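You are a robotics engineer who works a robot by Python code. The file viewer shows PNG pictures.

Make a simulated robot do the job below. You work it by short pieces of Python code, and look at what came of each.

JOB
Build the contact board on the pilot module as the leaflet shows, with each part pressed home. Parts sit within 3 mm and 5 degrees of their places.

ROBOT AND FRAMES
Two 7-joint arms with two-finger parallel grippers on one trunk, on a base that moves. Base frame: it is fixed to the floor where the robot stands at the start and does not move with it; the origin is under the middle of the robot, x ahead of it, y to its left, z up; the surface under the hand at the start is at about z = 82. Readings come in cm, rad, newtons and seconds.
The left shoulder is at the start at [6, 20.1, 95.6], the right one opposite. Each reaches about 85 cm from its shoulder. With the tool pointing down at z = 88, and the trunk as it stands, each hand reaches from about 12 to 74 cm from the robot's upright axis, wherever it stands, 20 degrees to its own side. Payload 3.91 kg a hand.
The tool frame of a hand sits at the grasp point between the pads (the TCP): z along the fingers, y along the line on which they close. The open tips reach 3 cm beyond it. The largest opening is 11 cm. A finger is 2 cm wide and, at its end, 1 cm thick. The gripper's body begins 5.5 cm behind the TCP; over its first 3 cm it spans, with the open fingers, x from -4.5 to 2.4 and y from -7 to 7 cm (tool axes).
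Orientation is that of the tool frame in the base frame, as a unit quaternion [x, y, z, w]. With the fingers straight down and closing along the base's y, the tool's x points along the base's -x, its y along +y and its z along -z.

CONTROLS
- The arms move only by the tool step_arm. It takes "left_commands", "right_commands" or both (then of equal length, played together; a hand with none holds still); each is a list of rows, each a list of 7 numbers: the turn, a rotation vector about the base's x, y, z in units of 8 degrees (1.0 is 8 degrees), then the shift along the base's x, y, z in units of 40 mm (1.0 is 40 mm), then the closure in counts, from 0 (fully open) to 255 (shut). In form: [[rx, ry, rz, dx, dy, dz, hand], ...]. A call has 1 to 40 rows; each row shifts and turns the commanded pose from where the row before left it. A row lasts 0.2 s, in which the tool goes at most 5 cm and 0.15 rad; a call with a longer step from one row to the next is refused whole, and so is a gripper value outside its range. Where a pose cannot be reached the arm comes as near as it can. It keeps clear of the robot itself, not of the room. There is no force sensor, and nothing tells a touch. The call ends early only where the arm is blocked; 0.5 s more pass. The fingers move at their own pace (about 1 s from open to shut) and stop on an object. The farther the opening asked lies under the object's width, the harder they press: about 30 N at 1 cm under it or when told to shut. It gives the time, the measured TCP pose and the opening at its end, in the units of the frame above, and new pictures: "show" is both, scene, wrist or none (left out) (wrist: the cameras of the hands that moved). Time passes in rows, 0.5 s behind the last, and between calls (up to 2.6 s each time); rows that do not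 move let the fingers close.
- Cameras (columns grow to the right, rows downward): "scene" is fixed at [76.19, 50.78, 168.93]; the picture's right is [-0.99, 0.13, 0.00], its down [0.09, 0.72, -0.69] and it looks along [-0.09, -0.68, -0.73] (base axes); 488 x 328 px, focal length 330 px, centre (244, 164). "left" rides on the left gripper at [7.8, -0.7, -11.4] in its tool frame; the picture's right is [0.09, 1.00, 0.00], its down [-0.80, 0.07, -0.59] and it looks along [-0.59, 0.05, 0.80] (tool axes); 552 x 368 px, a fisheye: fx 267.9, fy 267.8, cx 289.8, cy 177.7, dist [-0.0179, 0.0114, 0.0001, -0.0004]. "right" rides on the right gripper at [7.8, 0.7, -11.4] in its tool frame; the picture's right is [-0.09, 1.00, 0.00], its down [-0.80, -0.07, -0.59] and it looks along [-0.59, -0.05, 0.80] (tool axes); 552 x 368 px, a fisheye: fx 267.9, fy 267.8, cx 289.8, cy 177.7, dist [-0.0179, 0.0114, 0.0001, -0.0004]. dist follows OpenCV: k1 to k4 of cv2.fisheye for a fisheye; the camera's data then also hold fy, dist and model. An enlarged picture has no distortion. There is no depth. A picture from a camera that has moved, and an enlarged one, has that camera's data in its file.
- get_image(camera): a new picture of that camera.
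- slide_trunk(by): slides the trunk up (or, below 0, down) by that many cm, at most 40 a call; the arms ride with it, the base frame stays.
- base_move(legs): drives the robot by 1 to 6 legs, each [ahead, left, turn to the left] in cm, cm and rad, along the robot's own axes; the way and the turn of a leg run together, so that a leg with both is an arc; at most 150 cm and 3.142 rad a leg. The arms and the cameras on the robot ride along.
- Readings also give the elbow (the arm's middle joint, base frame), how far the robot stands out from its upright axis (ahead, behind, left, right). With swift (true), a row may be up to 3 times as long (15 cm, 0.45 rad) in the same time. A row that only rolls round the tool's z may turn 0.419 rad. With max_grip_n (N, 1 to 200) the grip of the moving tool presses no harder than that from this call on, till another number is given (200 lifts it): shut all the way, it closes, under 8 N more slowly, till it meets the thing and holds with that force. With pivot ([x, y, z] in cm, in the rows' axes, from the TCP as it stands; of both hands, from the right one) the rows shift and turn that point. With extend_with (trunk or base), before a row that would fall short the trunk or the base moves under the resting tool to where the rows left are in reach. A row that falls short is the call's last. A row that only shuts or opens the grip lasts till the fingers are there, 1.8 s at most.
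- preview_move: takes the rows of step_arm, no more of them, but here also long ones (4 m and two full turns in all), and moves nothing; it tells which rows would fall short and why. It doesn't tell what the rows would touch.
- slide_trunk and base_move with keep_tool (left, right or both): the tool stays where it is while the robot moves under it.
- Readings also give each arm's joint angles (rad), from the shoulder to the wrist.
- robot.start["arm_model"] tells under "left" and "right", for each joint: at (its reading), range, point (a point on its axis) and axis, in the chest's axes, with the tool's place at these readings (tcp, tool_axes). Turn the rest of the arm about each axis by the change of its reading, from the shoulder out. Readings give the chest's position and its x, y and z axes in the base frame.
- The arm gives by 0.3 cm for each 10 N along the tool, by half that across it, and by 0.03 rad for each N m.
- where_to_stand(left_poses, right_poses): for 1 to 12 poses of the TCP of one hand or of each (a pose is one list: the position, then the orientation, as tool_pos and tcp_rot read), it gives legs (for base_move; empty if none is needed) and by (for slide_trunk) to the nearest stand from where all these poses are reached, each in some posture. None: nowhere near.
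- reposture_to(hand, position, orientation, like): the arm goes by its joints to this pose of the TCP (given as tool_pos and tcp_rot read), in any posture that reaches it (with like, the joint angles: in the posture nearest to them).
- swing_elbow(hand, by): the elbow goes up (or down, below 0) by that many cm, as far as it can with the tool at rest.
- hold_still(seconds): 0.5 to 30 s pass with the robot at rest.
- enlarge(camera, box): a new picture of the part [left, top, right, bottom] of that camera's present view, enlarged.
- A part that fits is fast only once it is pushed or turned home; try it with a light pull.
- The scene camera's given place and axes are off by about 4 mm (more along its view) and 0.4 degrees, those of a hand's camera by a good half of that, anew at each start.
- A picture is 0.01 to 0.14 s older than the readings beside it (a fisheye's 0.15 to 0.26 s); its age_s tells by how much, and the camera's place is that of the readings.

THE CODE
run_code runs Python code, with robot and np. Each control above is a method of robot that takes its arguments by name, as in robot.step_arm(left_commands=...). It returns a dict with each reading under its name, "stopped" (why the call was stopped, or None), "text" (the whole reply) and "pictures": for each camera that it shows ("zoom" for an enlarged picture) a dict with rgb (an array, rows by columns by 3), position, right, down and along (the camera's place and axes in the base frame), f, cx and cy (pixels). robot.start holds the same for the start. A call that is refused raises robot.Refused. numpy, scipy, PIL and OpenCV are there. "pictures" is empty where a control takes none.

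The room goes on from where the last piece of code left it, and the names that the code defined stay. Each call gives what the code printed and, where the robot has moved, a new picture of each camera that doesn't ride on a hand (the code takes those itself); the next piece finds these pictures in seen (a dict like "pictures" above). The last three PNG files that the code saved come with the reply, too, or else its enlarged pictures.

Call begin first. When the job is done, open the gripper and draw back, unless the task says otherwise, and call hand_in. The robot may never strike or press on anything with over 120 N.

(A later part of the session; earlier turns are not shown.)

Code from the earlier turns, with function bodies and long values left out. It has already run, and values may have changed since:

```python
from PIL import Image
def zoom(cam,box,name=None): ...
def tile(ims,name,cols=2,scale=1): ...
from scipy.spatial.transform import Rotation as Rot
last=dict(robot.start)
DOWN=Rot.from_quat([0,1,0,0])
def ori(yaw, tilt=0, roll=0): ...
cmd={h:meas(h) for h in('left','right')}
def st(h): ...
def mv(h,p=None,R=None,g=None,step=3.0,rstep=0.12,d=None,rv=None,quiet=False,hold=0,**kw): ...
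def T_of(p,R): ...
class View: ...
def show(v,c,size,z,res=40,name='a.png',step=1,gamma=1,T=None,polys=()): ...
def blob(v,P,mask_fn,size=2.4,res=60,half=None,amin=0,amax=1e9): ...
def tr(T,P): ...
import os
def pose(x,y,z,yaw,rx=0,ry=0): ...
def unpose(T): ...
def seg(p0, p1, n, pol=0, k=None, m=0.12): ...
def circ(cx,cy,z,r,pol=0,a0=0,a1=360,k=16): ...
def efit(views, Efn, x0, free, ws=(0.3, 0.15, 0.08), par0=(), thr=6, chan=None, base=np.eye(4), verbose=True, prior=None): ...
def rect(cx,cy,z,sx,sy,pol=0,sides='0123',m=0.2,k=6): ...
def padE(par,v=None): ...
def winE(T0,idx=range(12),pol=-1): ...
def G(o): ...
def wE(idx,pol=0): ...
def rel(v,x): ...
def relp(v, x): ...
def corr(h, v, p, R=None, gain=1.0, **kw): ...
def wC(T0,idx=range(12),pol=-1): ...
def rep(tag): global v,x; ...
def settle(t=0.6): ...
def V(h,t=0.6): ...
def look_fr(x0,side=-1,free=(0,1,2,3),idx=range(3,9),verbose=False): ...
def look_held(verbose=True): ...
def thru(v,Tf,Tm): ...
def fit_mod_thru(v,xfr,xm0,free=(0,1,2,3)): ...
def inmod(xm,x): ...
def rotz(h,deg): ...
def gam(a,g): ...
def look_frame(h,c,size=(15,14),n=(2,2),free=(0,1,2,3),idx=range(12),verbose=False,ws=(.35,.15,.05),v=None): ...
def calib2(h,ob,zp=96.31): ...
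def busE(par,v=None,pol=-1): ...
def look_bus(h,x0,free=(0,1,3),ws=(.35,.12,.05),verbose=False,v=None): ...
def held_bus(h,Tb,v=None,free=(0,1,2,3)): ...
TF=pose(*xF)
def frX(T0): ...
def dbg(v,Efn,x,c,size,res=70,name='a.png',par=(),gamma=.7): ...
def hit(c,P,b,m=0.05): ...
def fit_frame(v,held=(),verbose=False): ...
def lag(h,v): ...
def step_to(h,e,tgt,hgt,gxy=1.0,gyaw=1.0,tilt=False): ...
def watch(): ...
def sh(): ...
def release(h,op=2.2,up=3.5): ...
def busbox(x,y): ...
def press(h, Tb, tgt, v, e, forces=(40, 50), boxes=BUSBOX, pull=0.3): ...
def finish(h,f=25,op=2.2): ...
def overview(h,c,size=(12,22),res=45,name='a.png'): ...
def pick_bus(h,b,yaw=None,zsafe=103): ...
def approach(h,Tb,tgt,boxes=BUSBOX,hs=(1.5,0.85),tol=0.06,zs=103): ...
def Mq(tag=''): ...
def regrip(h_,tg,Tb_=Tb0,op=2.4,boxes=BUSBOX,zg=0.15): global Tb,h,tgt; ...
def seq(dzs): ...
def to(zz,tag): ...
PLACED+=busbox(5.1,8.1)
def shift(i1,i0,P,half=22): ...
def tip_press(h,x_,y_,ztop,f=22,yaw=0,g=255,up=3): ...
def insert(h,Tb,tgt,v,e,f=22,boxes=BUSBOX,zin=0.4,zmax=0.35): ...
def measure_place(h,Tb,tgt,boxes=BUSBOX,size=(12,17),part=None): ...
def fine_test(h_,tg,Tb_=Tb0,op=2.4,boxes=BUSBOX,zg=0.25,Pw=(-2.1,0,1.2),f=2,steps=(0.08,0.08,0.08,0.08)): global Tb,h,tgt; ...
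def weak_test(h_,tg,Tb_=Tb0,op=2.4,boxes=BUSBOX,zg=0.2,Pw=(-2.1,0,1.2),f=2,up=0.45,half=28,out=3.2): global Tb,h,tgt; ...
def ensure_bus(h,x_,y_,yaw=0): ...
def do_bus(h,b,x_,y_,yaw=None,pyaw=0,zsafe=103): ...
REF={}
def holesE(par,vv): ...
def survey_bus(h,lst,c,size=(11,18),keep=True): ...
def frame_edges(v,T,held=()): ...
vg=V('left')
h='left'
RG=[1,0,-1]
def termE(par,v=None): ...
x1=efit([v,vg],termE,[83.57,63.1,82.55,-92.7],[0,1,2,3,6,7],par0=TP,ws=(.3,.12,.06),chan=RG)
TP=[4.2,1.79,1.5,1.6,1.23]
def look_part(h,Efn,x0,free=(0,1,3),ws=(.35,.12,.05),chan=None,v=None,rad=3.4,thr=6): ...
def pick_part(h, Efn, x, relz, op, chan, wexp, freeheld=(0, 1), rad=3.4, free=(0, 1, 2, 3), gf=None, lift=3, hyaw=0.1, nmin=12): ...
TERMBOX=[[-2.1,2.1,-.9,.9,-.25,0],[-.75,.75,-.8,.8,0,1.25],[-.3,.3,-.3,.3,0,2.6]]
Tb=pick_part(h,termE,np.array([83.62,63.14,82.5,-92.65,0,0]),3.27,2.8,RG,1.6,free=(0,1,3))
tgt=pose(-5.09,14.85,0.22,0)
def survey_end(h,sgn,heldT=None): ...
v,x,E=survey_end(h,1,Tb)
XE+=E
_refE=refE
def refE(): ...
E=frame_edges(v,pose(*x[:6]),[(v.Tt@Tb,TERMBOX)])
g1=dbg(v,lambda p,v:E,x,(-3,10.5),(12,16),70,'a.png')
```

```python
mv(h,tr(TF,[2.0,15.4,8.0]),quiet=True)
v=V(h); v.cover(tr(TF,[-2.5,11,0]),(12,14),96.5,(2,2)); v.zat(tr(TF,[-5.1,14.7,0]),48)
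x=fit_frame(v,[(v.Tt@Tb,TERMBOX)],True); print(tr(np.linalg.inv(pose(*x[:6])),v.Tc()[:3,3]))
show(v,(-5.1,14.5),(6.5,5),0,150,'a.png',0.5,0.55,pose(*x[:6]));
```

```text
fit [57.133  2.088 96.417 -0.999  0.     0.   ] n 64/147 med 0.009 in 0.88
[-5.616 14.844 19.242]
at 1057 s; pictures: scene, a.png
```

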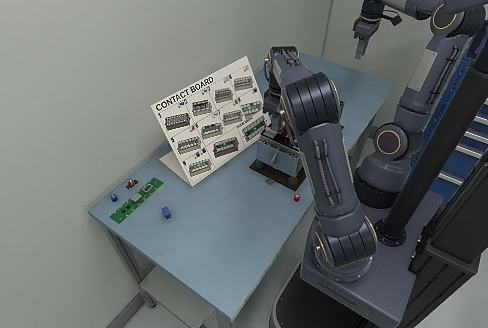

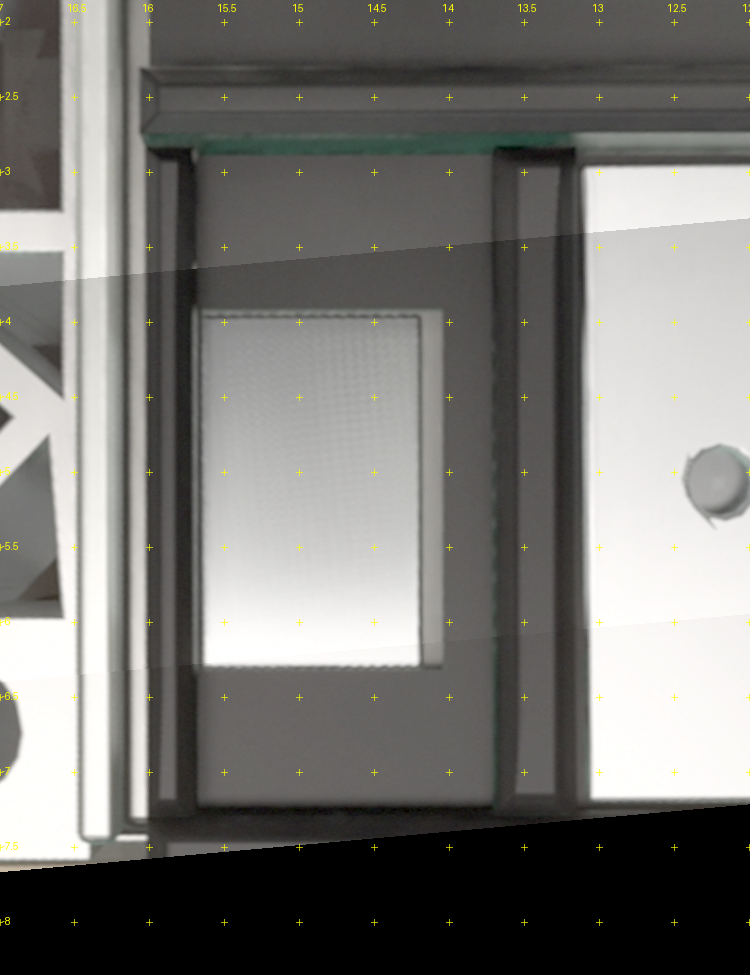

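```python
tgt=pose(-5.06,14.70,0.22,0)
v,x,e=approach(h,Tb,tgt,TERMBOX,hs=(1.5,0.85),tol=0.05)
g1=show(v,(-5,14),(7,7),0.6,70,None,0.5,0.7,pose(*x[:6]))
v,x,e=insert(h,Tb,tgt,v,e,28,TERMBOX)
tile([g1,show(v,(-5,14),(7,7),0.2,70,None,0.5,0.7,pose(*x[:6]))],'a.png')
```

```text
h 1.5 e [-0.003  0.03   1.37  -0.069 -0.067  0.284] frame [57.254  2.112 96.319 -0.444] [ 50.   151.     0.     0.98] lag 0.07
h 0.85 e [-0.001 -0.019  0.804 -0.065  0.112  0.443] frame [57.299  2.242 96.325 -0.382] [ 47.   149.     0.01   0.94] lag -0.01
   in e [-0.051 -0.034  0.452  0.121  0.031  0.402] F 2
   touch e [-0.042  0.005  0.113 -0.105 -0.     0.26 ] F 7
   press e [-0.04   0.006  0.107 -0.106  0.011  0.204] F 28
at 1070 s; pictures: scene, a.png
```

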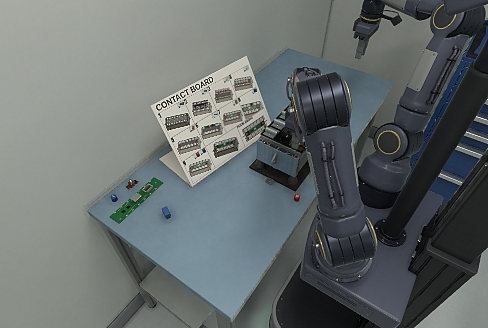

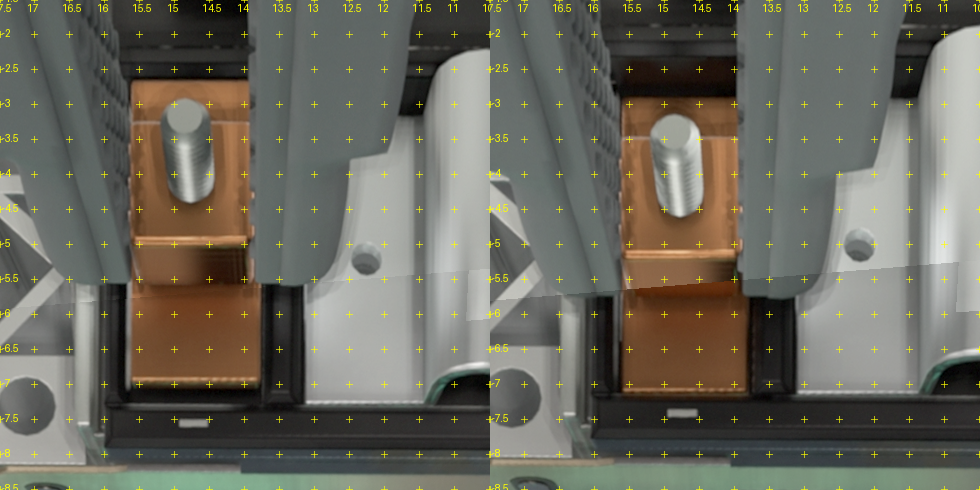

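```python
TbT=T_of([0,0,0],DOWN)@pose(0.0,0.02,-3.27,0.1)
def termbox(x,y): return [[x-2.1,x+2.1,y-.9,y+.9,-.1,.25],[x-.75,x+.75,y-.8,y+.8,0,1.5],[x-.3,x+.3,y-.3,y+.3,0,2.8]]
def ensure_term(h,y_):
    for k in range(4):
        if weak_test(h,pose(-5.06,y_,0.22,0),TbT,2.8,TERMBOX,0.12,(-0.75,0,1.23),up=0.4): return True
        if k<3: tip_press(h,-5.06,y_,2.8,36+6*k,0,up=0.8)
    raise Exception('loose')
mv(h,g=G(2.8),quiet=True,hold=1); mv(h,d=[0,0,0.2],quiet=True); PLACED.extend(termbox(-5.06,14.7))
ensure_term(h,14.7); tile(weak_test.ims,'a.png',2,0.7)
```

```text
weak test [-5.1 14.7] open 1.61 rise 0.23 shift [-0.095  0.015  1.   ] pred -0.089 -> FAST
at 1085 s; pictures: scene, a.png
```

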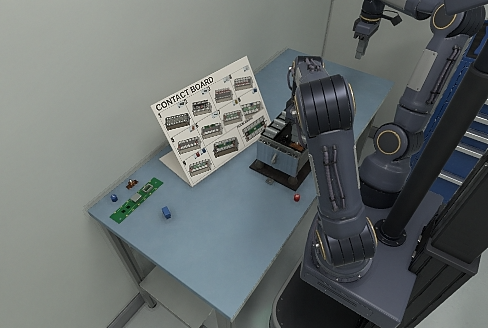

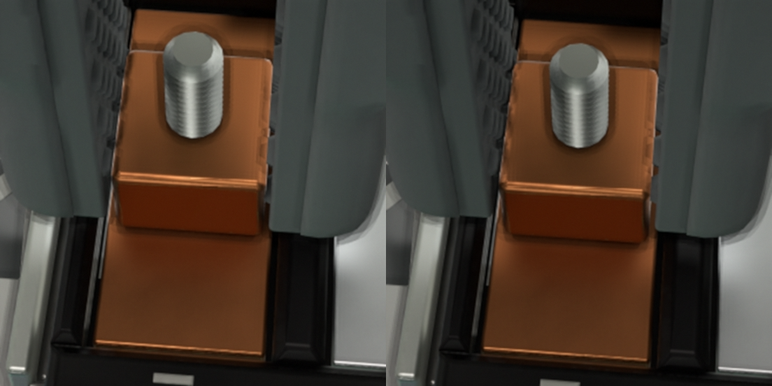

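```python
mv(h,d=[0,0,2],quiet=True); mv(h,[65,50,104],ori(-2.7,0),quiet=True); R20=ori(-2.7,-20)
mv(h,[88,51,96],R20,g=G(3.4),quiet=True); mv(h,[94,50.9,89],R20)
v,x=look_part(h,termE,np.array([95.85,50.8,82.5,-92.7,0,0]),(0,1,3),(.4,.15,.06),RG); print(x,efit.info)
xT2=x.copy()
corr(h,v,x[:3]+[-0.8,0.04,3.6],R20,step=1,g=G(2.8))
v,x=look_part(h,termE,x,(0,1),(.3,.12,.06),RG); print(x,efit.info,v.Tt[:3,3]-x[:3])
z=zoom('scene',[105,160,165,205]); tile([v.zs[0].rgb[::-1,::-1],z['rgb']],'a.png')
```

```text
left pos [93.89 50.74 88.99] yaw -2.77 zax [ 0.336 -0.015 -0.942] open 3.39 err [-0.11 -0.16 -0.01] rerr [ 0.06  0.36 -0.07] q [0.058, 1.122, -0.087, 0.667, -0.25, 0.983, -0.086]
[ 95.879  50.926  82.5   -93.163   0.      0.   ] (34, 34, np.float64(0.00784452208045927), np.float64(1.0))
[ 95.814  50.936  82.5   -93.163   0.      0.   ] (18, 34, np.float64(0.0004064257648086489), np.float64(1.0)) [-0.74   0.117  3.643]
at 1095 s; pictures: scene, a.png
```

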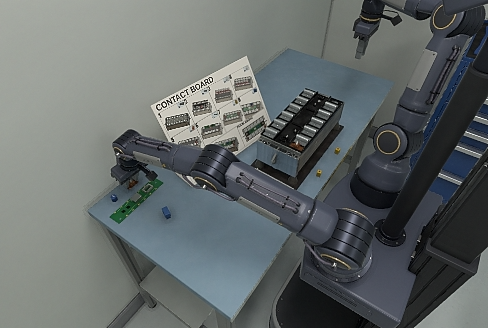

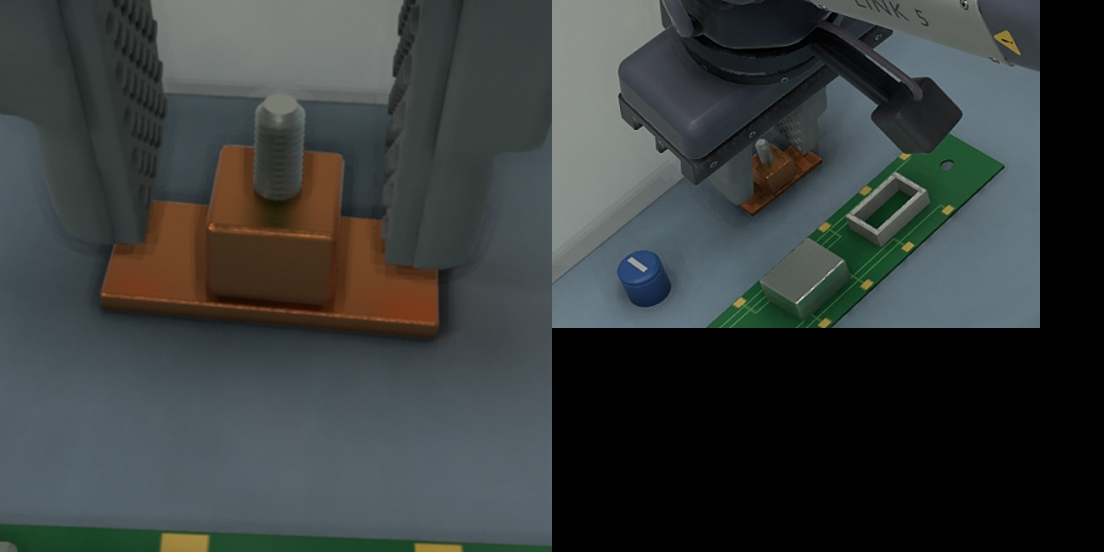

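```python
corr(h,v,x[:3]+[-0.8,0.02,3.15],step=0.5); mv(h,g=G(2.0),quiet=True); mv(h,g=255,quiet=True,hold=3); v=V(h); zt=v.Tt[2,3]; print(last['left_opening'],zt)
mv(h,d=[-1,0,4],step=1,quiet=True); mv(h,[80,52,94],quiet=True); mv(h,[62,44,91],quiet=True); mv(h,[62,44,zt+0.8],quiet=True,step=1.2)
v=V(h); corr(h,v,[62,44,zt-0.08],step=0.25); st(h)
mv(h,g=G(3.0),quiet=True,hold=2); mv(h,d=[-1,0,4],step=1,quiet=True)
v,xT2=look_part(h,termE,np.array([62.8,44,82.5,-93,0,0]),(0,1,3),(.4,.15,.06),RG); print(xT2,efit.info); i0=v.zs[0]
Rc=ori(0,-24); mv(h,[80,56,96],Rc,g=G(3.6),quiet=True); mv(h,[92.5,58.4,90],Rc)
v=V(h); i1=v.zat([95.5,58.5,83.5],40); vcap=v
tile([i0.rgb[::-1,::-1],i1.rgb[::-1,::-1]],'a.png')
```

```text
1.48 85.58040678816681
left pos [62.18 44.09 85.55] yaw -2.79 zax [ 0.342 -0.017 -0.939] open 1.47 err [0.15 0.01 0.06] rerr [ 0.12  0.09 -0.16] q [-0.433, 0.511, -0.506, 2.224, -0.661, 0.134, 0.562]
[ 62.784  43.95   82.5   -92.982   0.      0.   ] (34, 34, np.float64(3.3306690738754696e-16), np.float64(1.0))
left pos [92.36 58.61 89.87] yaw -0.33 zax [ 0.401 -0.004 -0.916] open 3.61 err [-0.14  0.21 -0.13] rerr [-0.09  0.36 -0.33] q [0.185, 1.009, -0.049, 0.791, -0.244, 0.871, -0.164]
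at 1114 s; pictures: scene, a.png
```

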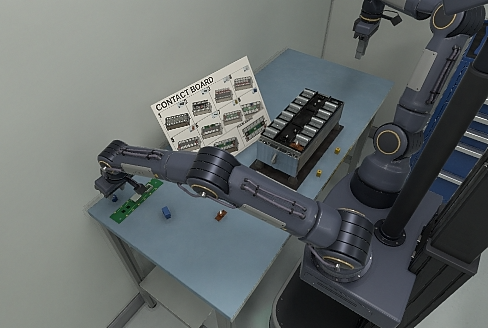

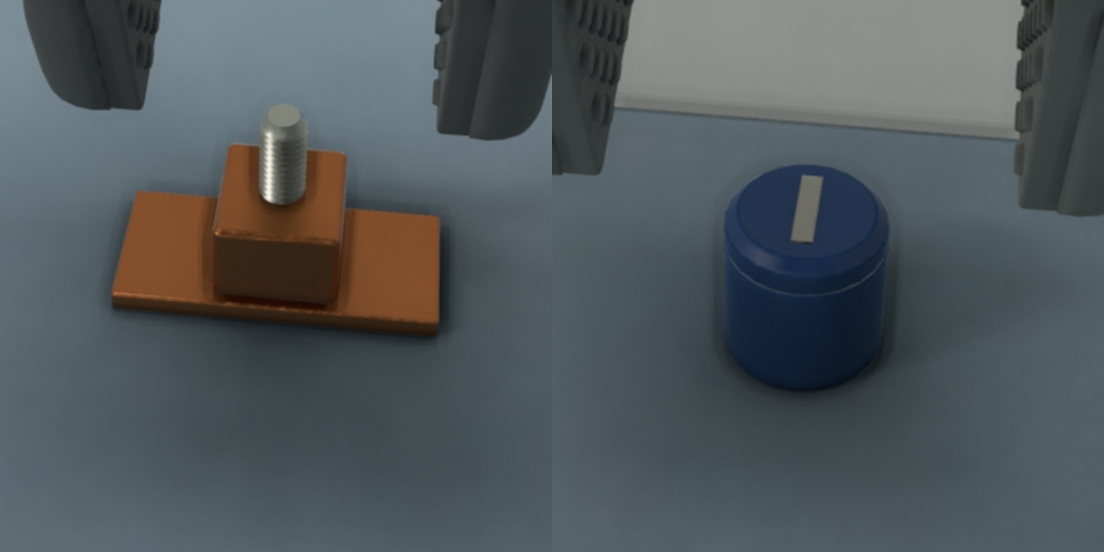

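```python
def barE(par,v=None):
    sx,sy=par if len(par) else CB
    return rect(0,0,0,sx,sy,-1,'02',k=3,m=.05)+rect(0,0,0,sx,sy,-1,'13',k=8,m=.1)
CB=[1.1,0.26]
def white_c(v,P,size=2.4):
    b=blob(v,np.array(P,float),lambda o:(o.min(2)>0.6*o.max(2))&(o.min(2)>np.percentile(o.min(2),97)*0.75),size=size,amin=.15,amax=.9); return b
def tri(rays):
    A=sum(np.eye(3)-np.outer(d,d) for o,d in rays); b=sum((np.eye(3)-np.outer(d,d))@o for o,d in rays); return np.linalg.solve(A,b)
r1=vcap.zs[0].ray(551-(807-552),551-209); o=vg.Tc()[:3,3]; d=np.array([97.03,58.92,82.5])-o
P=tri([r1,(o,d/np.linalg.norm(d))]); print(P)
xc=efit([vcap,vg],barE,[P[0],P[1],P[2],0],[0,1,2,3,6,7],par0=CB,ws=(.2,.1,.05),chan=[1,0,0])
xc=efit([vcap],barE,[P[0],P[1],xc[2],0],[0,1,3,6,7],par0=CB,ws=(.2,.1,.05),chan=[1,0,0])
tile([show(vcap,(0,0),(4,3),0,120,None,0.5,0.8,pose(*xc[:4])),show(vcap,(0,0),(4,3),82.3-xc[2],120,None,0.5,0.8,pose(*xc[:4]))],'a.png')
```

```text
[96.261 58.749 83.519]
fit [96.748 58.845 82.899 -1.942  0.     0.     1.192  0.272] n 39/44 med 0.002 in 1.00
fit [95.876 58.879 82.899 -2.232  0.     0.     0.733  0.269] n 3/22 med 0.000 in 1.00
at 1114 s; pictures: a.png
```

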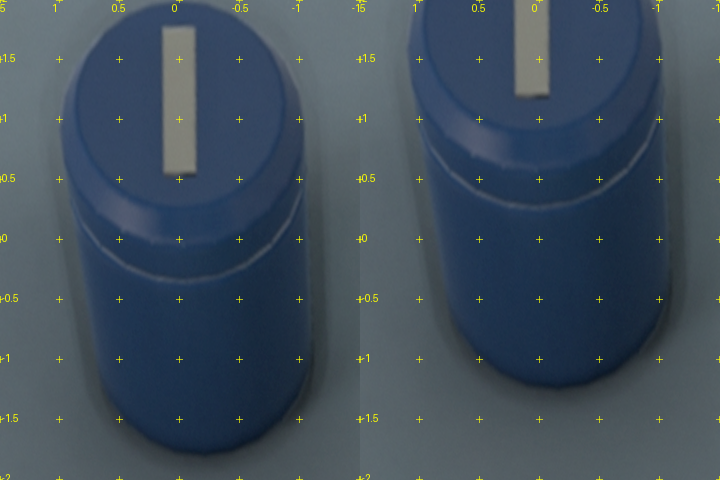

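```python
corr(h,vcap,[95.58-0.9-1.0,58.73,87.9],Rc,step=1.2,g=G(3.2)); v=V(h); corr(h,v,[95.58-0.9,58.73,85.6],step=0.7)
v=V(h); i0=v.zat([95.58,58.73,83.3],40); print(v.Tt[:3,3])
mv(h,g=G(2.3),quiet=True); mv(h,g=255,quiet=True,hold=5,max_grip_n=12); v=V(h); zt=v.Tt[2,3]; print(last['left_opening'],zt)
mv(h,d=[-1,0,4],step=1,quiet=True); mv(h,[80,56,94],quiet=True); mv(h,[68,54,91],quiet=True); mv(h,[68,54,zt+0.8],quiet=True,step=1.2)
v=V(h); corr(h,v,[68,54,zt-0.08],step=0.25); st(h)
mv(h,g=G(3.2),quiet=True,hold=3); mv(h,d=[-1,0,4],step=1,quiet=True,max_grip_n=200)
v=V(h); i1=v.zat([68.9,54,83.3],40); tile([i0.rgb[::-1,::-1],i1.rgb[::-1,::-1]],'a.png',2,0.8)
```

```text
[94.654 58.81  85.5  ]
1.84 85.6967224199243
left pos [68.   54.13 85.51] yaw 0.24 zax [ 0.407 -0.001 -0.913] open 1.84 err [-0.04 -0.09 -0.18] rerr [-0.12  0.3  -0.12] q [0.04, 0.494, -0.283, 2.007, -0.431, 0.168, 0.086]
at 1131 s; pictures: scene, a.png
```

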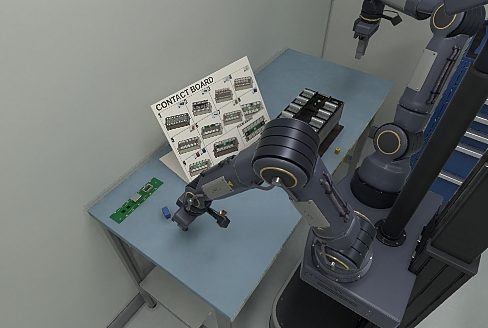

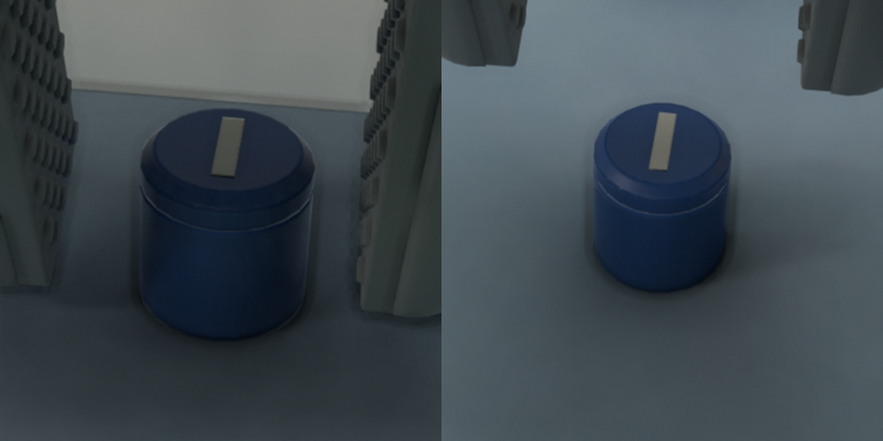

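```python
mv('left',[66,58,100],ori(0,-5),quiet=True); mv('left',[62,76,104],ori(0,0),g=G(3),quiet=True)
h='right'; st(h)
mv(h,[57,-14,108],ori(0),g=G(8),quiet=True); mv(h,[57,-8,105],quiet=True)
v,x,E=survey_end(h,-1); XE+=E
mv(h,tr(TF,[2.0,-15.4,8.0]),quiet=True)
v=V(h); v.cover(tr(TF,[-2.5,-11,0]),(12,14),96.5,(2,2)); v.zat(tr(TF,[-5.1,-14.7,0]),48)
x=fit_frame(v,[],True); print(tr(np.linalg.inv(pose(*x[:6])),v.Tc()[:3,3]))
E=frame_edges(v,pose(*x[:6]))
tile([dbg(v,lambda p,v:E,x,(-3,-11.5),(12,12),60,None),show(v,(-5.1,-14.5),(6.5,5),0,110,None,0.5,0.55,pose(*x[:6]))],'a.png')
```

```text
right pos [ 50.87 -26.48 111.25] yaw -1.58 zax [ 0.006  0.002 -1.   ] open 2.37 err [ 0.01 -0.04  0.11] rerr [-0.07 -0.15 -0.  ] q [0.335, -0.009, -0.291, 1.457, -0.281, 1.482, -0.607]
fit [57.07   2.272 96.279 -0.719  0.     0.   ] n 82/163 med 0.008 in 0.90
fit [ -5.077 -10.81    0.25   -0.66    0.      0.   ] n 16/16 med 0.007 in 1.00
fit [ -7.761 -14.777   0.6     0.      0.      0.      0.462   0.255] n 4/8 med 0.000 in 1.00
fit [56.994  2.262 96.22  -0.758  0.     0.   ] n 77/163 med 0.008 in 0.88
[ -5.213 -15.348  19.457]
at 1139 s; pictures: scene, a.png
```

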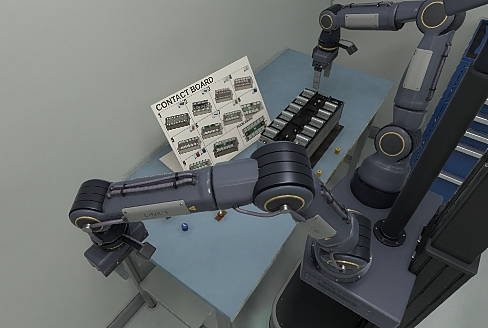

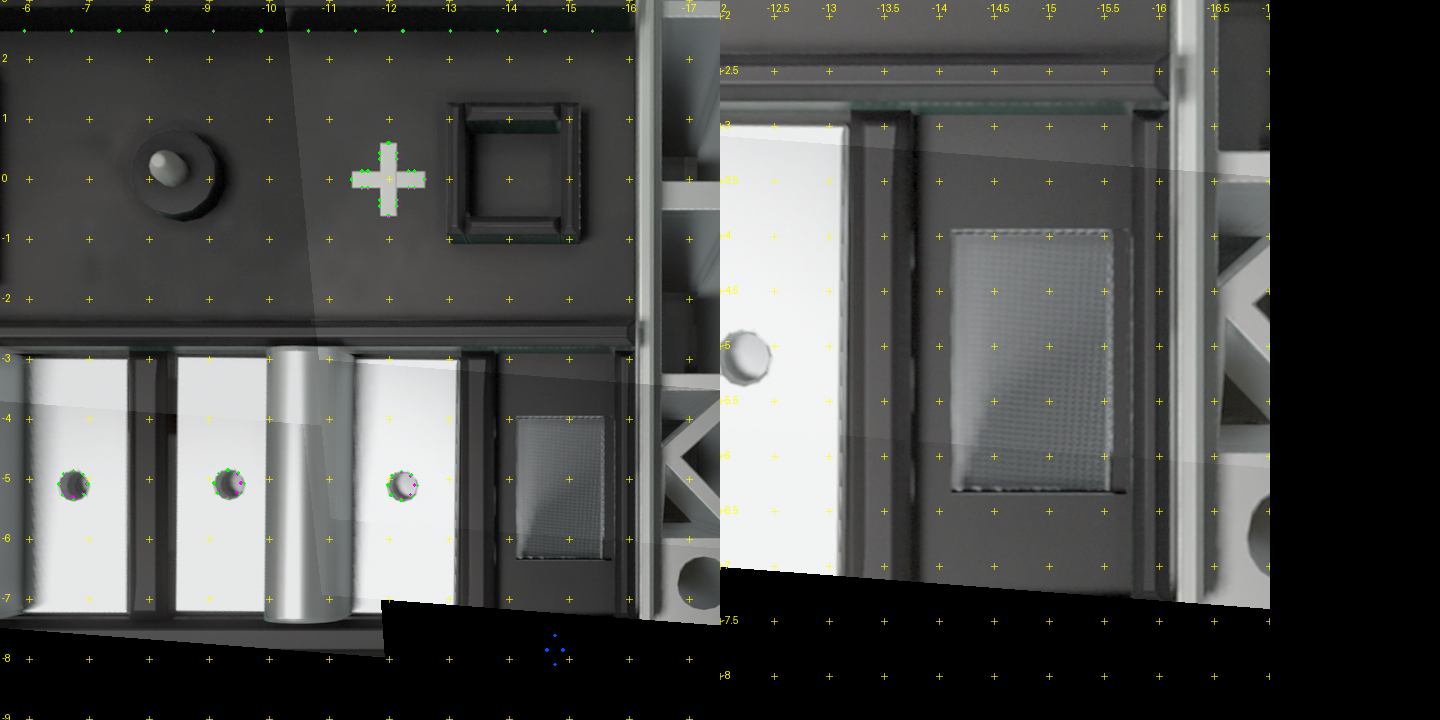

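```python
XE=XE[:-8]
mv(h,[55,5,107],ori(30),g=G(3.4),quiet=True); mv(h,[58,36,106],ori(87),quiet=True); mv(h,[62.8,43.95,100],quiet=True); mv(h,[62.8,43.95,89.5])
Tb=pick_part(h,termE,np.array([62.78,43.95,82.5,87,0,0]),3.31,2.8,RG,1.6,free=(0,1,3))
mv(h,[60,42,105],quiet=True); mv(h,[54,10,105],ori(20),quiet=True)
tgt=pose(-5.07,-14.75,0.22,0)
v,x,e=approach(h,Tb,tgt,TERMBOX,hs=(1.5,0.85),tol=0.05)
E=frame_edges(v,pose(*x[:6]),[(v.Tt@Tb,TERMBOX)]); g1=dbg(v,lambda p,v:E,x,(-3.5,-11.5),(10,12),55,None)
tile([g1,show(v,(-5,-14.5),(7,6),0.6,80,None,0.5,0.7,pose(*x[:6]))],'a.png')
```

```text
right pos [62.86 43.85 89.47] yaw 86.78 zax [ 0.004  0.005 -1.   ] open 3.42 err [ 0.06 -0.1  -0.03] rerr [ 0.26 -0.25 -0.22] q [-0.628, 1.194, 0.412, 1.134, -0.66, 1.22, -0.332]
seen [62.891 43.965 82.5   86.858] [34.    34.     0.009  1.   ]
pre [62.834 44.024 82.5   86.768] [ 0.016 -0.055 -3.268 -0.057  0.025  0.184]
held 1.47 [-0.092  0.02  -3.268  0.1  ] [27.    34.     0.001  1.   ]
h 1.5 e [-0.001  0.067  1.407  0.19   0.075  0.114] frame [57.052  2.376 96.388 -0.819] [ 39.   154.     0.     0.97] lag 0.09
h 0.85 e [ 0.037 -0.038  0.869  0.088 -0.05   0.094] frame [57.092  2.26  96.312 -0.821] [ 38. 154.   0.   1.] lag 0.08
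at 1168 s; pictures: scene, a.png
```

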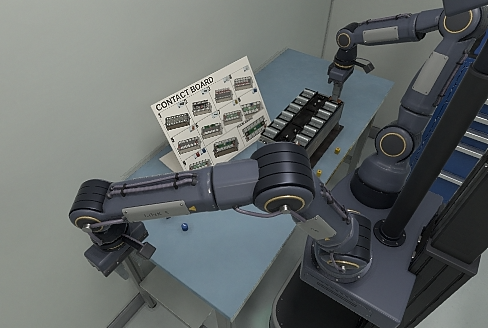

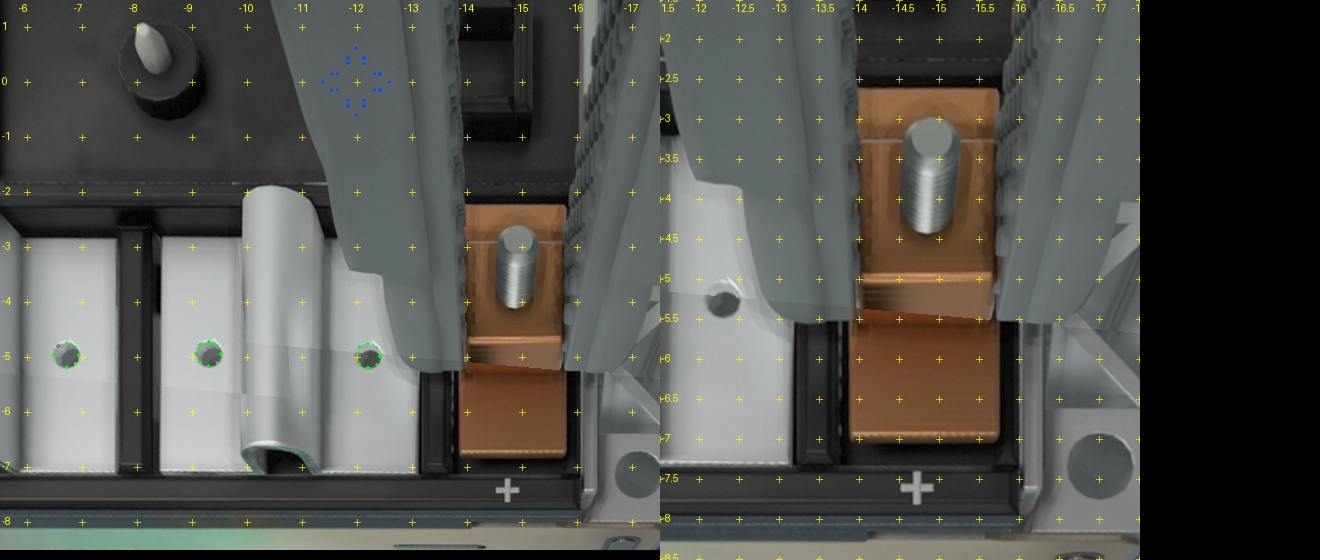

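```python
tgt=pose(-5.09,-14.72,0.22,0)
for k in range(4):
    v,x,e,inf=measure_place(h,Tb,tgt,TERMBOX); print(e)
    if np.abs(e[:2]).max()<.045: break
    step_to(h,e,tgt,0.85,gxy=.75)
v,x,e=insert(h,Tb,tgt,v,e,30,TERMBOX)
mv(h,g=G(2.8),quiet=True,hold=1); mv(h,d=[0,0,0.2],quiet=True); PLACED.extend(termbox(-5.06,-14.72))
ensure_term(h,-14.72); tile(weak_test.ims,'a.png',2,0.7)
```

```text
[ 0.056 -0.068  0.869  0.089 -0.049  0.096]
[ 0.023 -0.011  0.797  0.133 -0.015  0.033]
   in e [0.023 0.034 0.389 0.169 0.041 0.081] F -0
   touch e [ 0.002  0.008  0.048  0.101 -0.049  0.12 ] F 5
   press e [ 0.011  0.006  0.023  0.125 -0.076 -0.075] F 29
weak test [ -5.1 -14.7] open 1.6 rise 0.31 shift [-0.189 -0.029  0.99 ] pred -0.189 -> FAST
at 1188 s; pictures: scene, a.png
```

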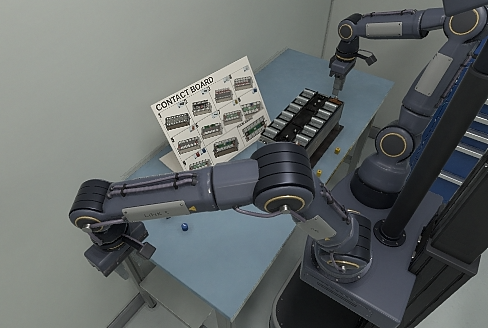

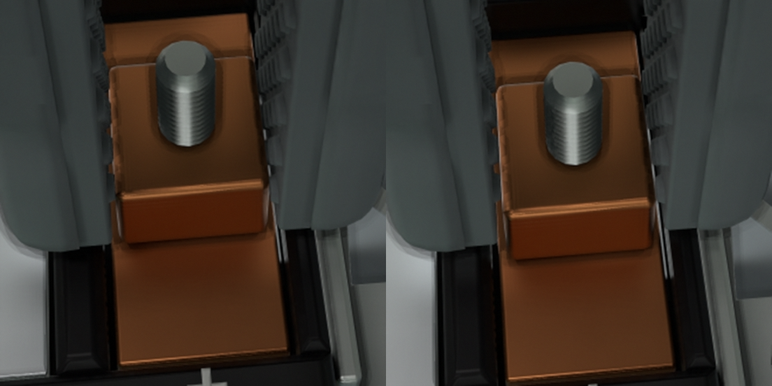

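```python
mv(h,d=[0,0,2],quiet=True); mv(h,tr(TF,[4,-7,9.5]),ori(0),g=0,quiet=True)
va,Ta=survey_bus(h,[(5.1,-13.5),(5.1,-8.1),(5.1,-2.7)],(0.5,-7),(15,19))
mv(h,tr(TF,[4,7.5,9.5]),quiet=True)
vb,Tb_=survey_bus(h,[(5.1,13.5),(5.1,8.1),(5.1,2.7)],(0.5,7),(15,19))
va_=show(va,(0,-8.5),(3,3),0.4,130,None,0.5,0.6,Ta); vb_=show(vb,(-1.2,8.5),(3,3),0.4,130,None,0.5,0.6,Tb_)
print(tr(np.linalg.inv(Ta),va.Tc()[:3,3]),tr(np.linalg.inv(Tb_),vb.Tc()[:3,3]))
mv(h,[55,-10,108],quiet=True); mv(h,[52,-30,106],g=G(3),quiet=True)
h='left'; mv(h,[75,60,100],ori(-89.5),g=G(4.6),quiet=True); mv(h,[88,54.5,92],quiet=True); mv(h,[89.55,54.4,89.5])
vP=V(h); vP.cover((89.55,56),(6,15),82.6,(1,2))
tile([np.vstack([va_,vb_]),show(vP,(89.55,56),(7,18),82.45,60,None,1)],'a.png')
```

```text
fit [57.046  2.274 96.225 -0.83   0.     0.   ] n 74/159 med 0.006 in 0.93
(5.1, -13.5) [ 0.004 -0.046  0.    -0.341] [16.    16.     0.005  1.   ]
(5.1, -8.1) [ 0.007 -0.015  0.    -0.428] [16.    16.     0.004  1.   ]
(5.1, -2.7) [ 0.013  0.017  0.    -1.335] [16.    16.     0.001  1.   ]
fit [57.051  2.148 96.279 -0.932  0.     0.   ] n 86/193 med 0.009 in 0.93
(5.1, 13.5) [-0.009  0.018  0.    -0.177] [16.    16.     0.001  1.   ]
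(5.1, 8.1) [-0.003  0.005  0.     0.02 ] [16.    16.     0.001  1.   ]
(5.1, 2.7) [-0.002 -0.001  0.    -0.594] [16.    16.     0.001  1.   ]
[-3.299 -6.754 20.884] [-3.369  7.672 20.863]
left pos [89.6  54.43 89.37] yaw -89.63 zax [-0.001  0.003 -1.   ] open 4.68 err [ 0.05  0.03 -0.13] rerr [ 0.15  0.06 -0.13] q [0.126, 1.306, 0.045, 0.206, -0.391, 1.587, -1.689]
at 1204 s; pictures: scene
```

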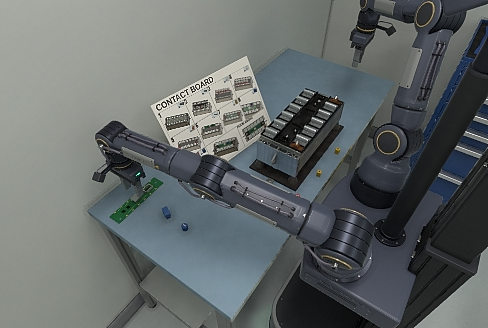

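```python
tile([np.vstack([va_,vb_]),show(vP,(89.55,56),(7,18),82.45,55,None,1)],'b.png')
im=Image.open('b.png'); print(im.size)
Image.fromarray(np.hstack([va_,vb_])).save('c.png'); show(vP,(89.55,56),(7,18),82.45,65,'d.png',1); os.remove('b.png')
```

```text
(1980, 780)
at 1204 s; pictures: c.png, d.png
```

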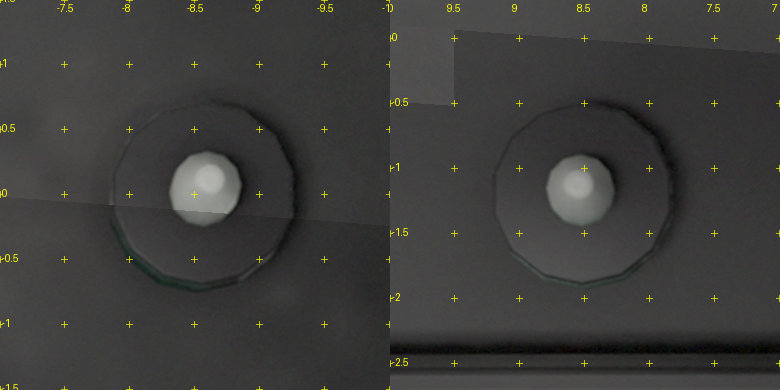

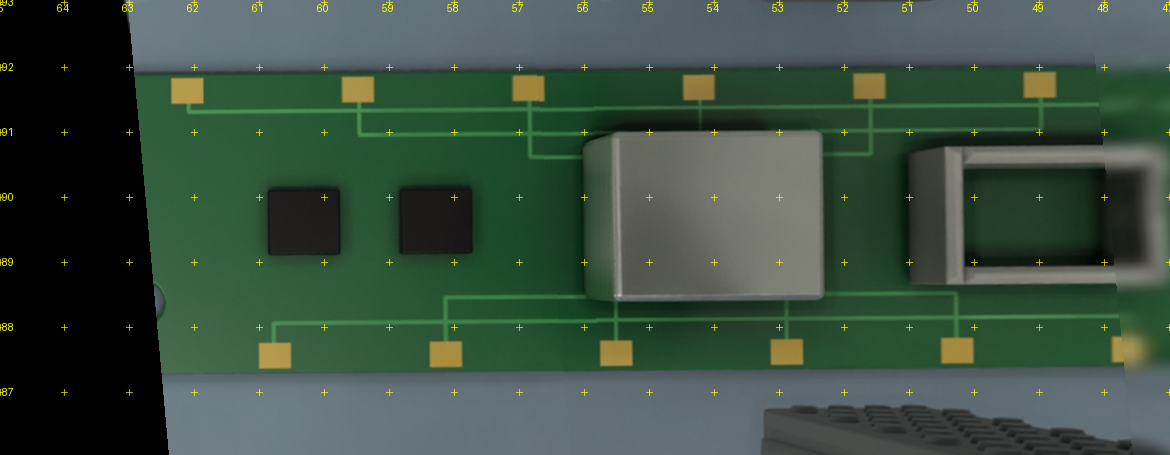

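```python
PP=[2.6,2.05,0.4,0.5,8.5,-1.2,8.5,0.0,0.31]
def pcbE(par,v=None,holes=False):
    pt,row,sx,sy,y1,x1,y2,x2,r=par if len(par) else PP; E=[]
    for i in range(7): E+=rect(row,(i-3)*pt,0,sx,sy,-1,k=2,m=.14)
    for i in range(6): E+=rect(-row,(i-2.5)*pt,0,sx,sy,-1,k=2,m=.14)
    if holes: E+=circ(x1,y1,0,r,0)+circ(x2,-y2,0,r,0)
    return E
RCH=[1,0,0]
xg=efit([vg],lambda p,v:pcbE(p,v,True),[89.55,54.17,82.46,0.5],[0,1,3,6,7,8,9,10,11,12,13,14],par0=PP,ws=(.2,.1,.05),chan=RCH,thr=4)
x=efit([vP],pcbE,[89.62,54.25,82.46,0.5],[0,1,3,6,7],par0=PP,ws=(.2,.1,.05),chan=RCH)
PP[1]=2.04
x=efit([vP],pcbE,[89.62,54.25,82.46,0.5],[0,1,2,3],ws=(.2,.1,.05),chan=RCH)
tile([show(vg,(-1.2,8.5),(2,2),0,180,None,0.25,0.7,pose(*xg[:6])),show(vg,(0,-8.5),(2,2),0,180,None,0.25,0.7,pose(*xg[:6])),show(vg,(0,-4.7),(4,5),0,90,None,0.5,0.7,pose(*xg[:6]))],'a.png',3); print(tr(np.linalg.inv(pose(*xg[:6])),vg.Tc()[:3,3]),tr(np.linalg.inv(pose(*x[:6])),vP.Tc()[:3,3]))
```

```text
fit [89.626 54.203 82.46   0.484  0.     0.     2.612  2.031  0.396  0.498  8.466 -1.254  8.492 -0.051  0.279] n 134/136 med 0.002 in 1.00
fit [89.667 54.231 82.46   0.435  0.     0.     2.623  2.04   0.4    0.5    8.5   -1.2    8.5    0.     0.31 ] n 90/104 med 0.001 in 1.00
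fit [89.662 54.288 82.593  0.467  0.     0.   ] n 90/104 med 0.009 in 1.00
[-9.793  0.112 21.696] [-0.664  7.672 18.145]
at 1204 s; pictures: a.png
```

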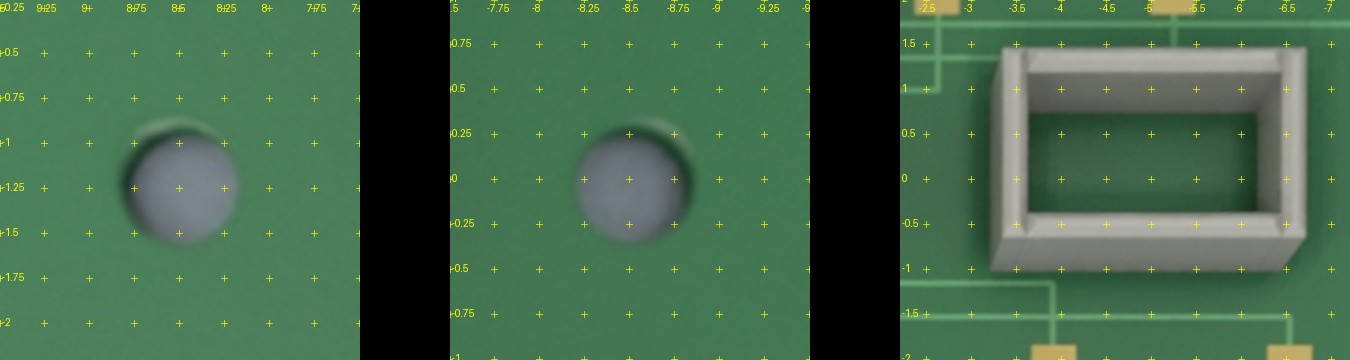

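```python
PP[0]=2.615; PP[1]=2.035
PCBBOX=[[-2.3,2.3,-10,10,-.16,0],[-1.2,1.2,-1.2,1.8,0,1.4],[-1,1,-6.5,-3.2,0,.85]]
def look_pcb(h,x0,free=(0,1,2,3),ws=(.2,.1,.05)):
    v=V(h); T=pose(*x0[:6]); v.cover(tr(T,[0,3,0]),(5.5,12),x0[2],(1,2),x0[3])
    return v,efit([v],pcbE,x0,free,ws=ws,chan=RCH,verbose=False)
v=vP; mv(h,g=G(3.5),quiet=True)
for k,hg in enumerate((4.4,3.4,3.4,3.4)):
    corr(h,v,tr(pose(*x[:4]),[0,0.3,hg]),ori(x[3]-90),step=1)
    v,x=look_pcb(h,x); rp=relp(v,x); print(x[:4],rp,np.round(efit.info,3))
    if k>0 and abs(rp[2]+3.4)<.07 and abs(rp[1])<.07: break
mv(h,g=G(2.85),quiet=True); mv(h,g=255,quiet=True,hold=3); print(last['left_opening'])
mv(h,d=[0,0,2],step=0.5,quiet=True); x[2]+=2
v,x=look_pcb(h,x,range(6)); print(relp(v,x),efit.info)
mv(h,[80,56,92],step=2,quiet=True); mv(h,[66,50,104],step=2,quiet=True)
Tb=rel(v,x); v=V(h); v,x=look_pcb(h,unpose(v.Tt@Tb),range(6),(.1,.05)); print(relp(v,x),efit.info); Tb=rel(v,x)
tgt=pose(0,-0.02,0.56,0)
mv(h,[57,20,104.5],step=2,quiet=True)
v,x,e=approach(h,Tb,tgt,PCBBOX,hs=(2.0,1.0),tol=0.05)
E=frame_edges(v,pose(*x[:6]),[(v.Tt@Tb,PCBBOX)]); dbg(v,lambda p,v:E,x,(0,3),(14,16),60);
```

```text
[89.684 54.205 82.512  0.424] [ 0.332  0.218 -4.483 90.12  -0.065 -0.075] [ 57.    104.      0.001   1.   ]
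[89.757 54.187 82.39   0.398] [ 0.274 -0.02  -3.37  89.611  0.395  0.117] [ 53.    104.      0.002   1.   ]
2.31
[ 0.256  0.022 -3.394 89.863  0.118  0.433] (46, 104, np.float64(0.0014459022537223198), np.float64(1.0))
[ 0.255  0.021 -3.394 89.881  0.081  0.421] (46, 104, np.float64(0.0011624453982786997), np.float64(1.0))
h 2.0 e [ 0.098 -0.059  1.974  0.119 -0.157  0.179] frame [57.041  2.19  96.376 -0.853] [ 68.   171.     0.01   0.87] lag -0.16
h 1.0 e [-0.     0.041  0.943  0.101 -0.23   0.233] frame [57.064  2.123 96.266 -0.884] [ 63.   175.     0.01   0.89] lag -0.32
at 1229 s; pictures: scene, a.png
```

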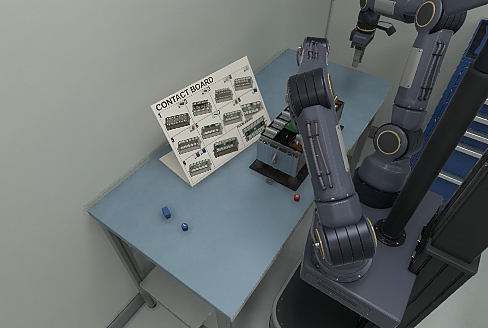

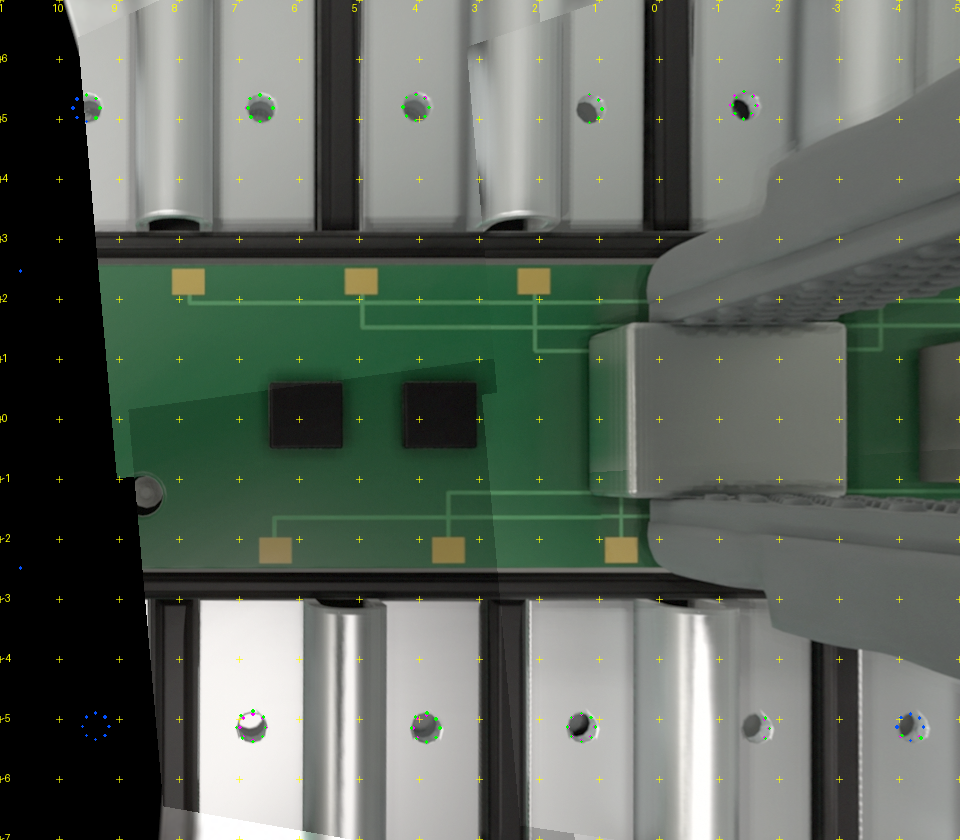

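```python
off=e[2]-cmd[h][0][2]
def toz(z,step=0.15): mv(h,[cmd[h][0][0],cmd[h][0][1],z-off],quiet=True,step=step)
def M(tag,boxes):
    v,x,e,inf=measure_place(h,Tb,tgt,boxes); F=(e[2]-(cmd[h][0][2]+off))/0.03; print('  ',tag,'e',e,'F %.0f'%F,inf[0]); return v,x,e,F
step_to(h,e,tgt,e[2],gxy=.7)
for z in (0.7,0.45,0.2,0.0,-0.2,-0.4):
    toz(z); v,x,e,F=M(z,PCBBOX)
    if F>12: break
_,xp=look_pcb(h,unpose(v.Tt@Tb),range(6),(.1,.05)); print(relp(_,xp))
zz=zoom('scene',[270,100,325,150]); tile([show(v,(0,6),(7,8),0.56,70,None,1,0.8,pose(*x[:6])),zz['rgb']],'a.png')
```

```text
0.7 e [-0.011  0.092  0.74   0.076 -0.238  0.283] F 1 63
   0.45 e [-0.024 -0.01   0.549  0.028 -0.155  0.284] F 3 61
   0.2 e [ 0.047  0.009  0.248  0.069 -0.197  0.204] F 2 62
   0.0 e [ 0.016  0.001  0.177  0.028 -0.229  0.259] F 6 62
   -0.2 e [ 0.018  0.001  0.175  0.047 -0.235  0.244] F 13 62
[ 0.252  0.021 -3.386 89.919 -0.009  0.445]
at 1236 s; pictures: scene, a.png
```

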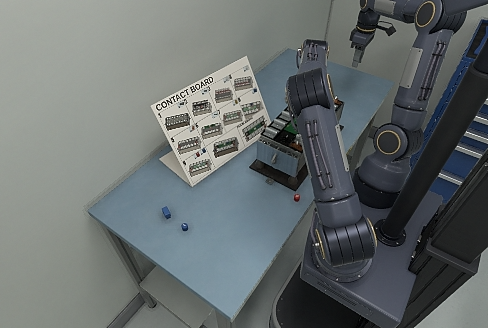

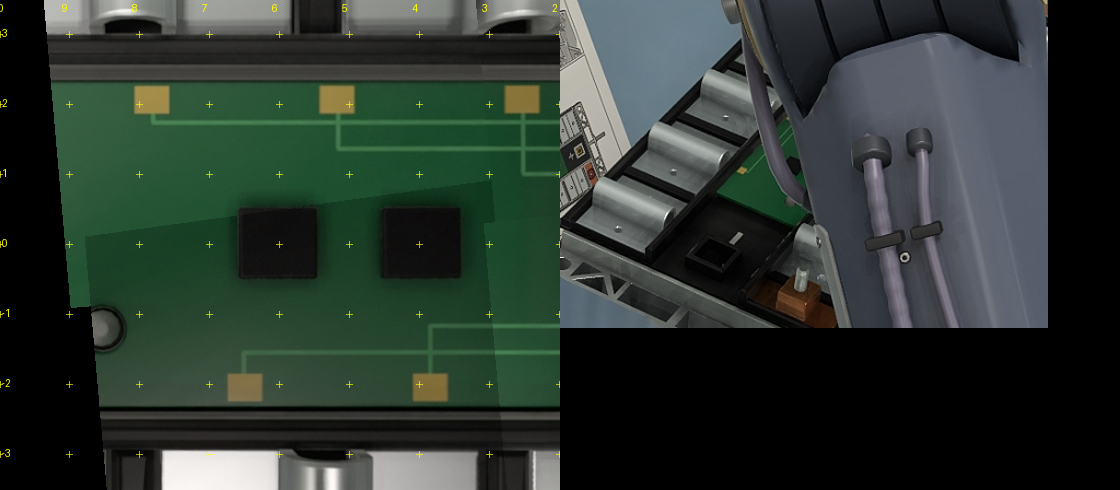

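```python
mv('right',[57,-26,106],ori(90,-20),g=0,quiet=True); mv('right',[57,-19,101.5],ori(90,-52),quiet=True)
vr=V('right'); Pq=tr(TF,[0,-9.3,0.6]); u,w=np.round(vr.full.proj(Pq)); boxq=[u-32,w-32,u+32,w+32]; i0=vr.zbox(boxq)
toz(-0.65); v,x,e,F=M('press',PCBBOX); toz(e[2]-0.1)
vr=V('right'); i1=vr.zbox(boxq); tile([gam(i.rgb[::-1,::-1],0.7) for i in(i0,i1)],'a.png',2,1.2)
```

```text
press e [ 0.039 -0.008  0.135  0.12  -0.283  0.153] F 26 63
at 1245 s; pictures: scene, a.png
```

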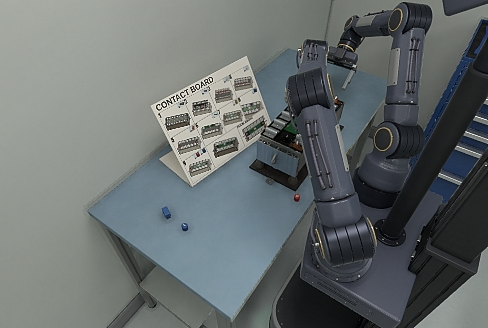

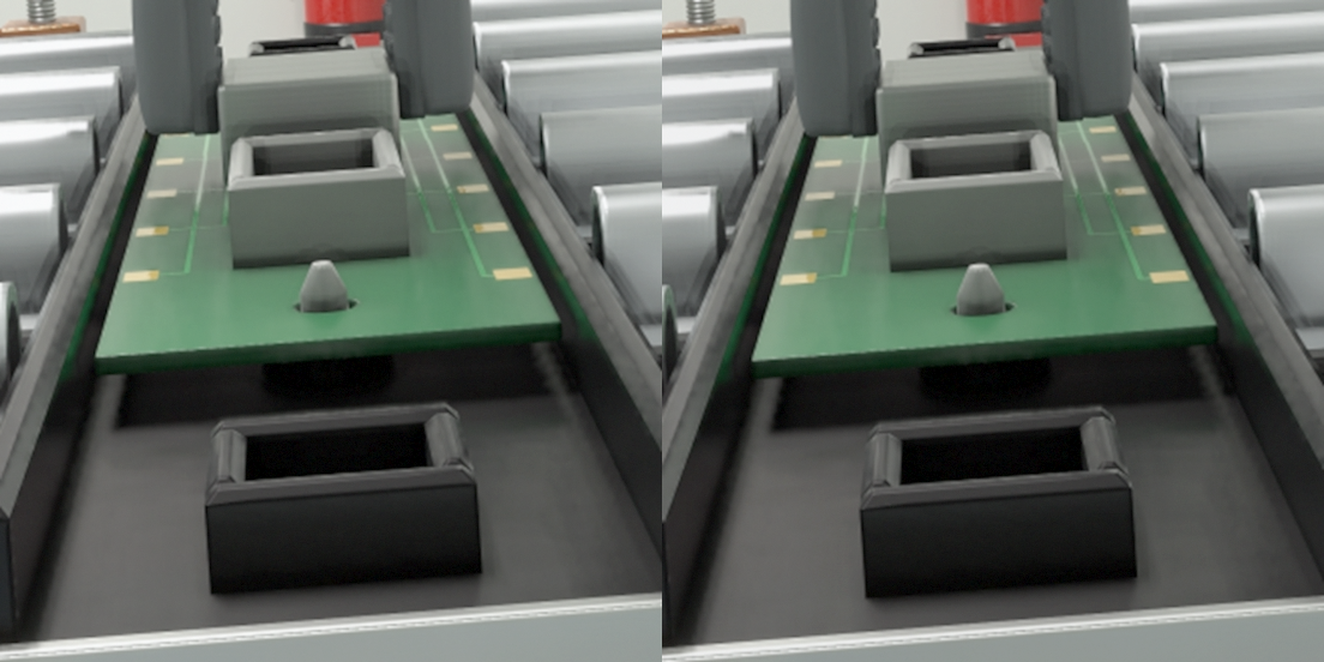

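```python
h='left'; TbP=Tb.copy(); tgP=pose(0.02,-0.01,0.70,0)
mv(h,g=G(3.3),quiet=True,hold=1); mv(h,d=[0,0,0.15],quiet=True)
ok=weak_test(h,tgP,TbP,3.3,PCBBOX,0.05,(0,1.8,1.4),up=0.4,out=1.5)
vr=V('right'); i2=vr.zbox(boxq)
tile(weak_test.ims+[gam(i2.rgb[::-1,::-1],0.7)],'a.png',3,0.8)
```

```text
weak test [ 0. -0.] open 2.34 rise 0.30 shift [-0.107 -0.064  1.   ] pred -0.103 -> FAST
at 1259 s; pictures: scene, a.png
```

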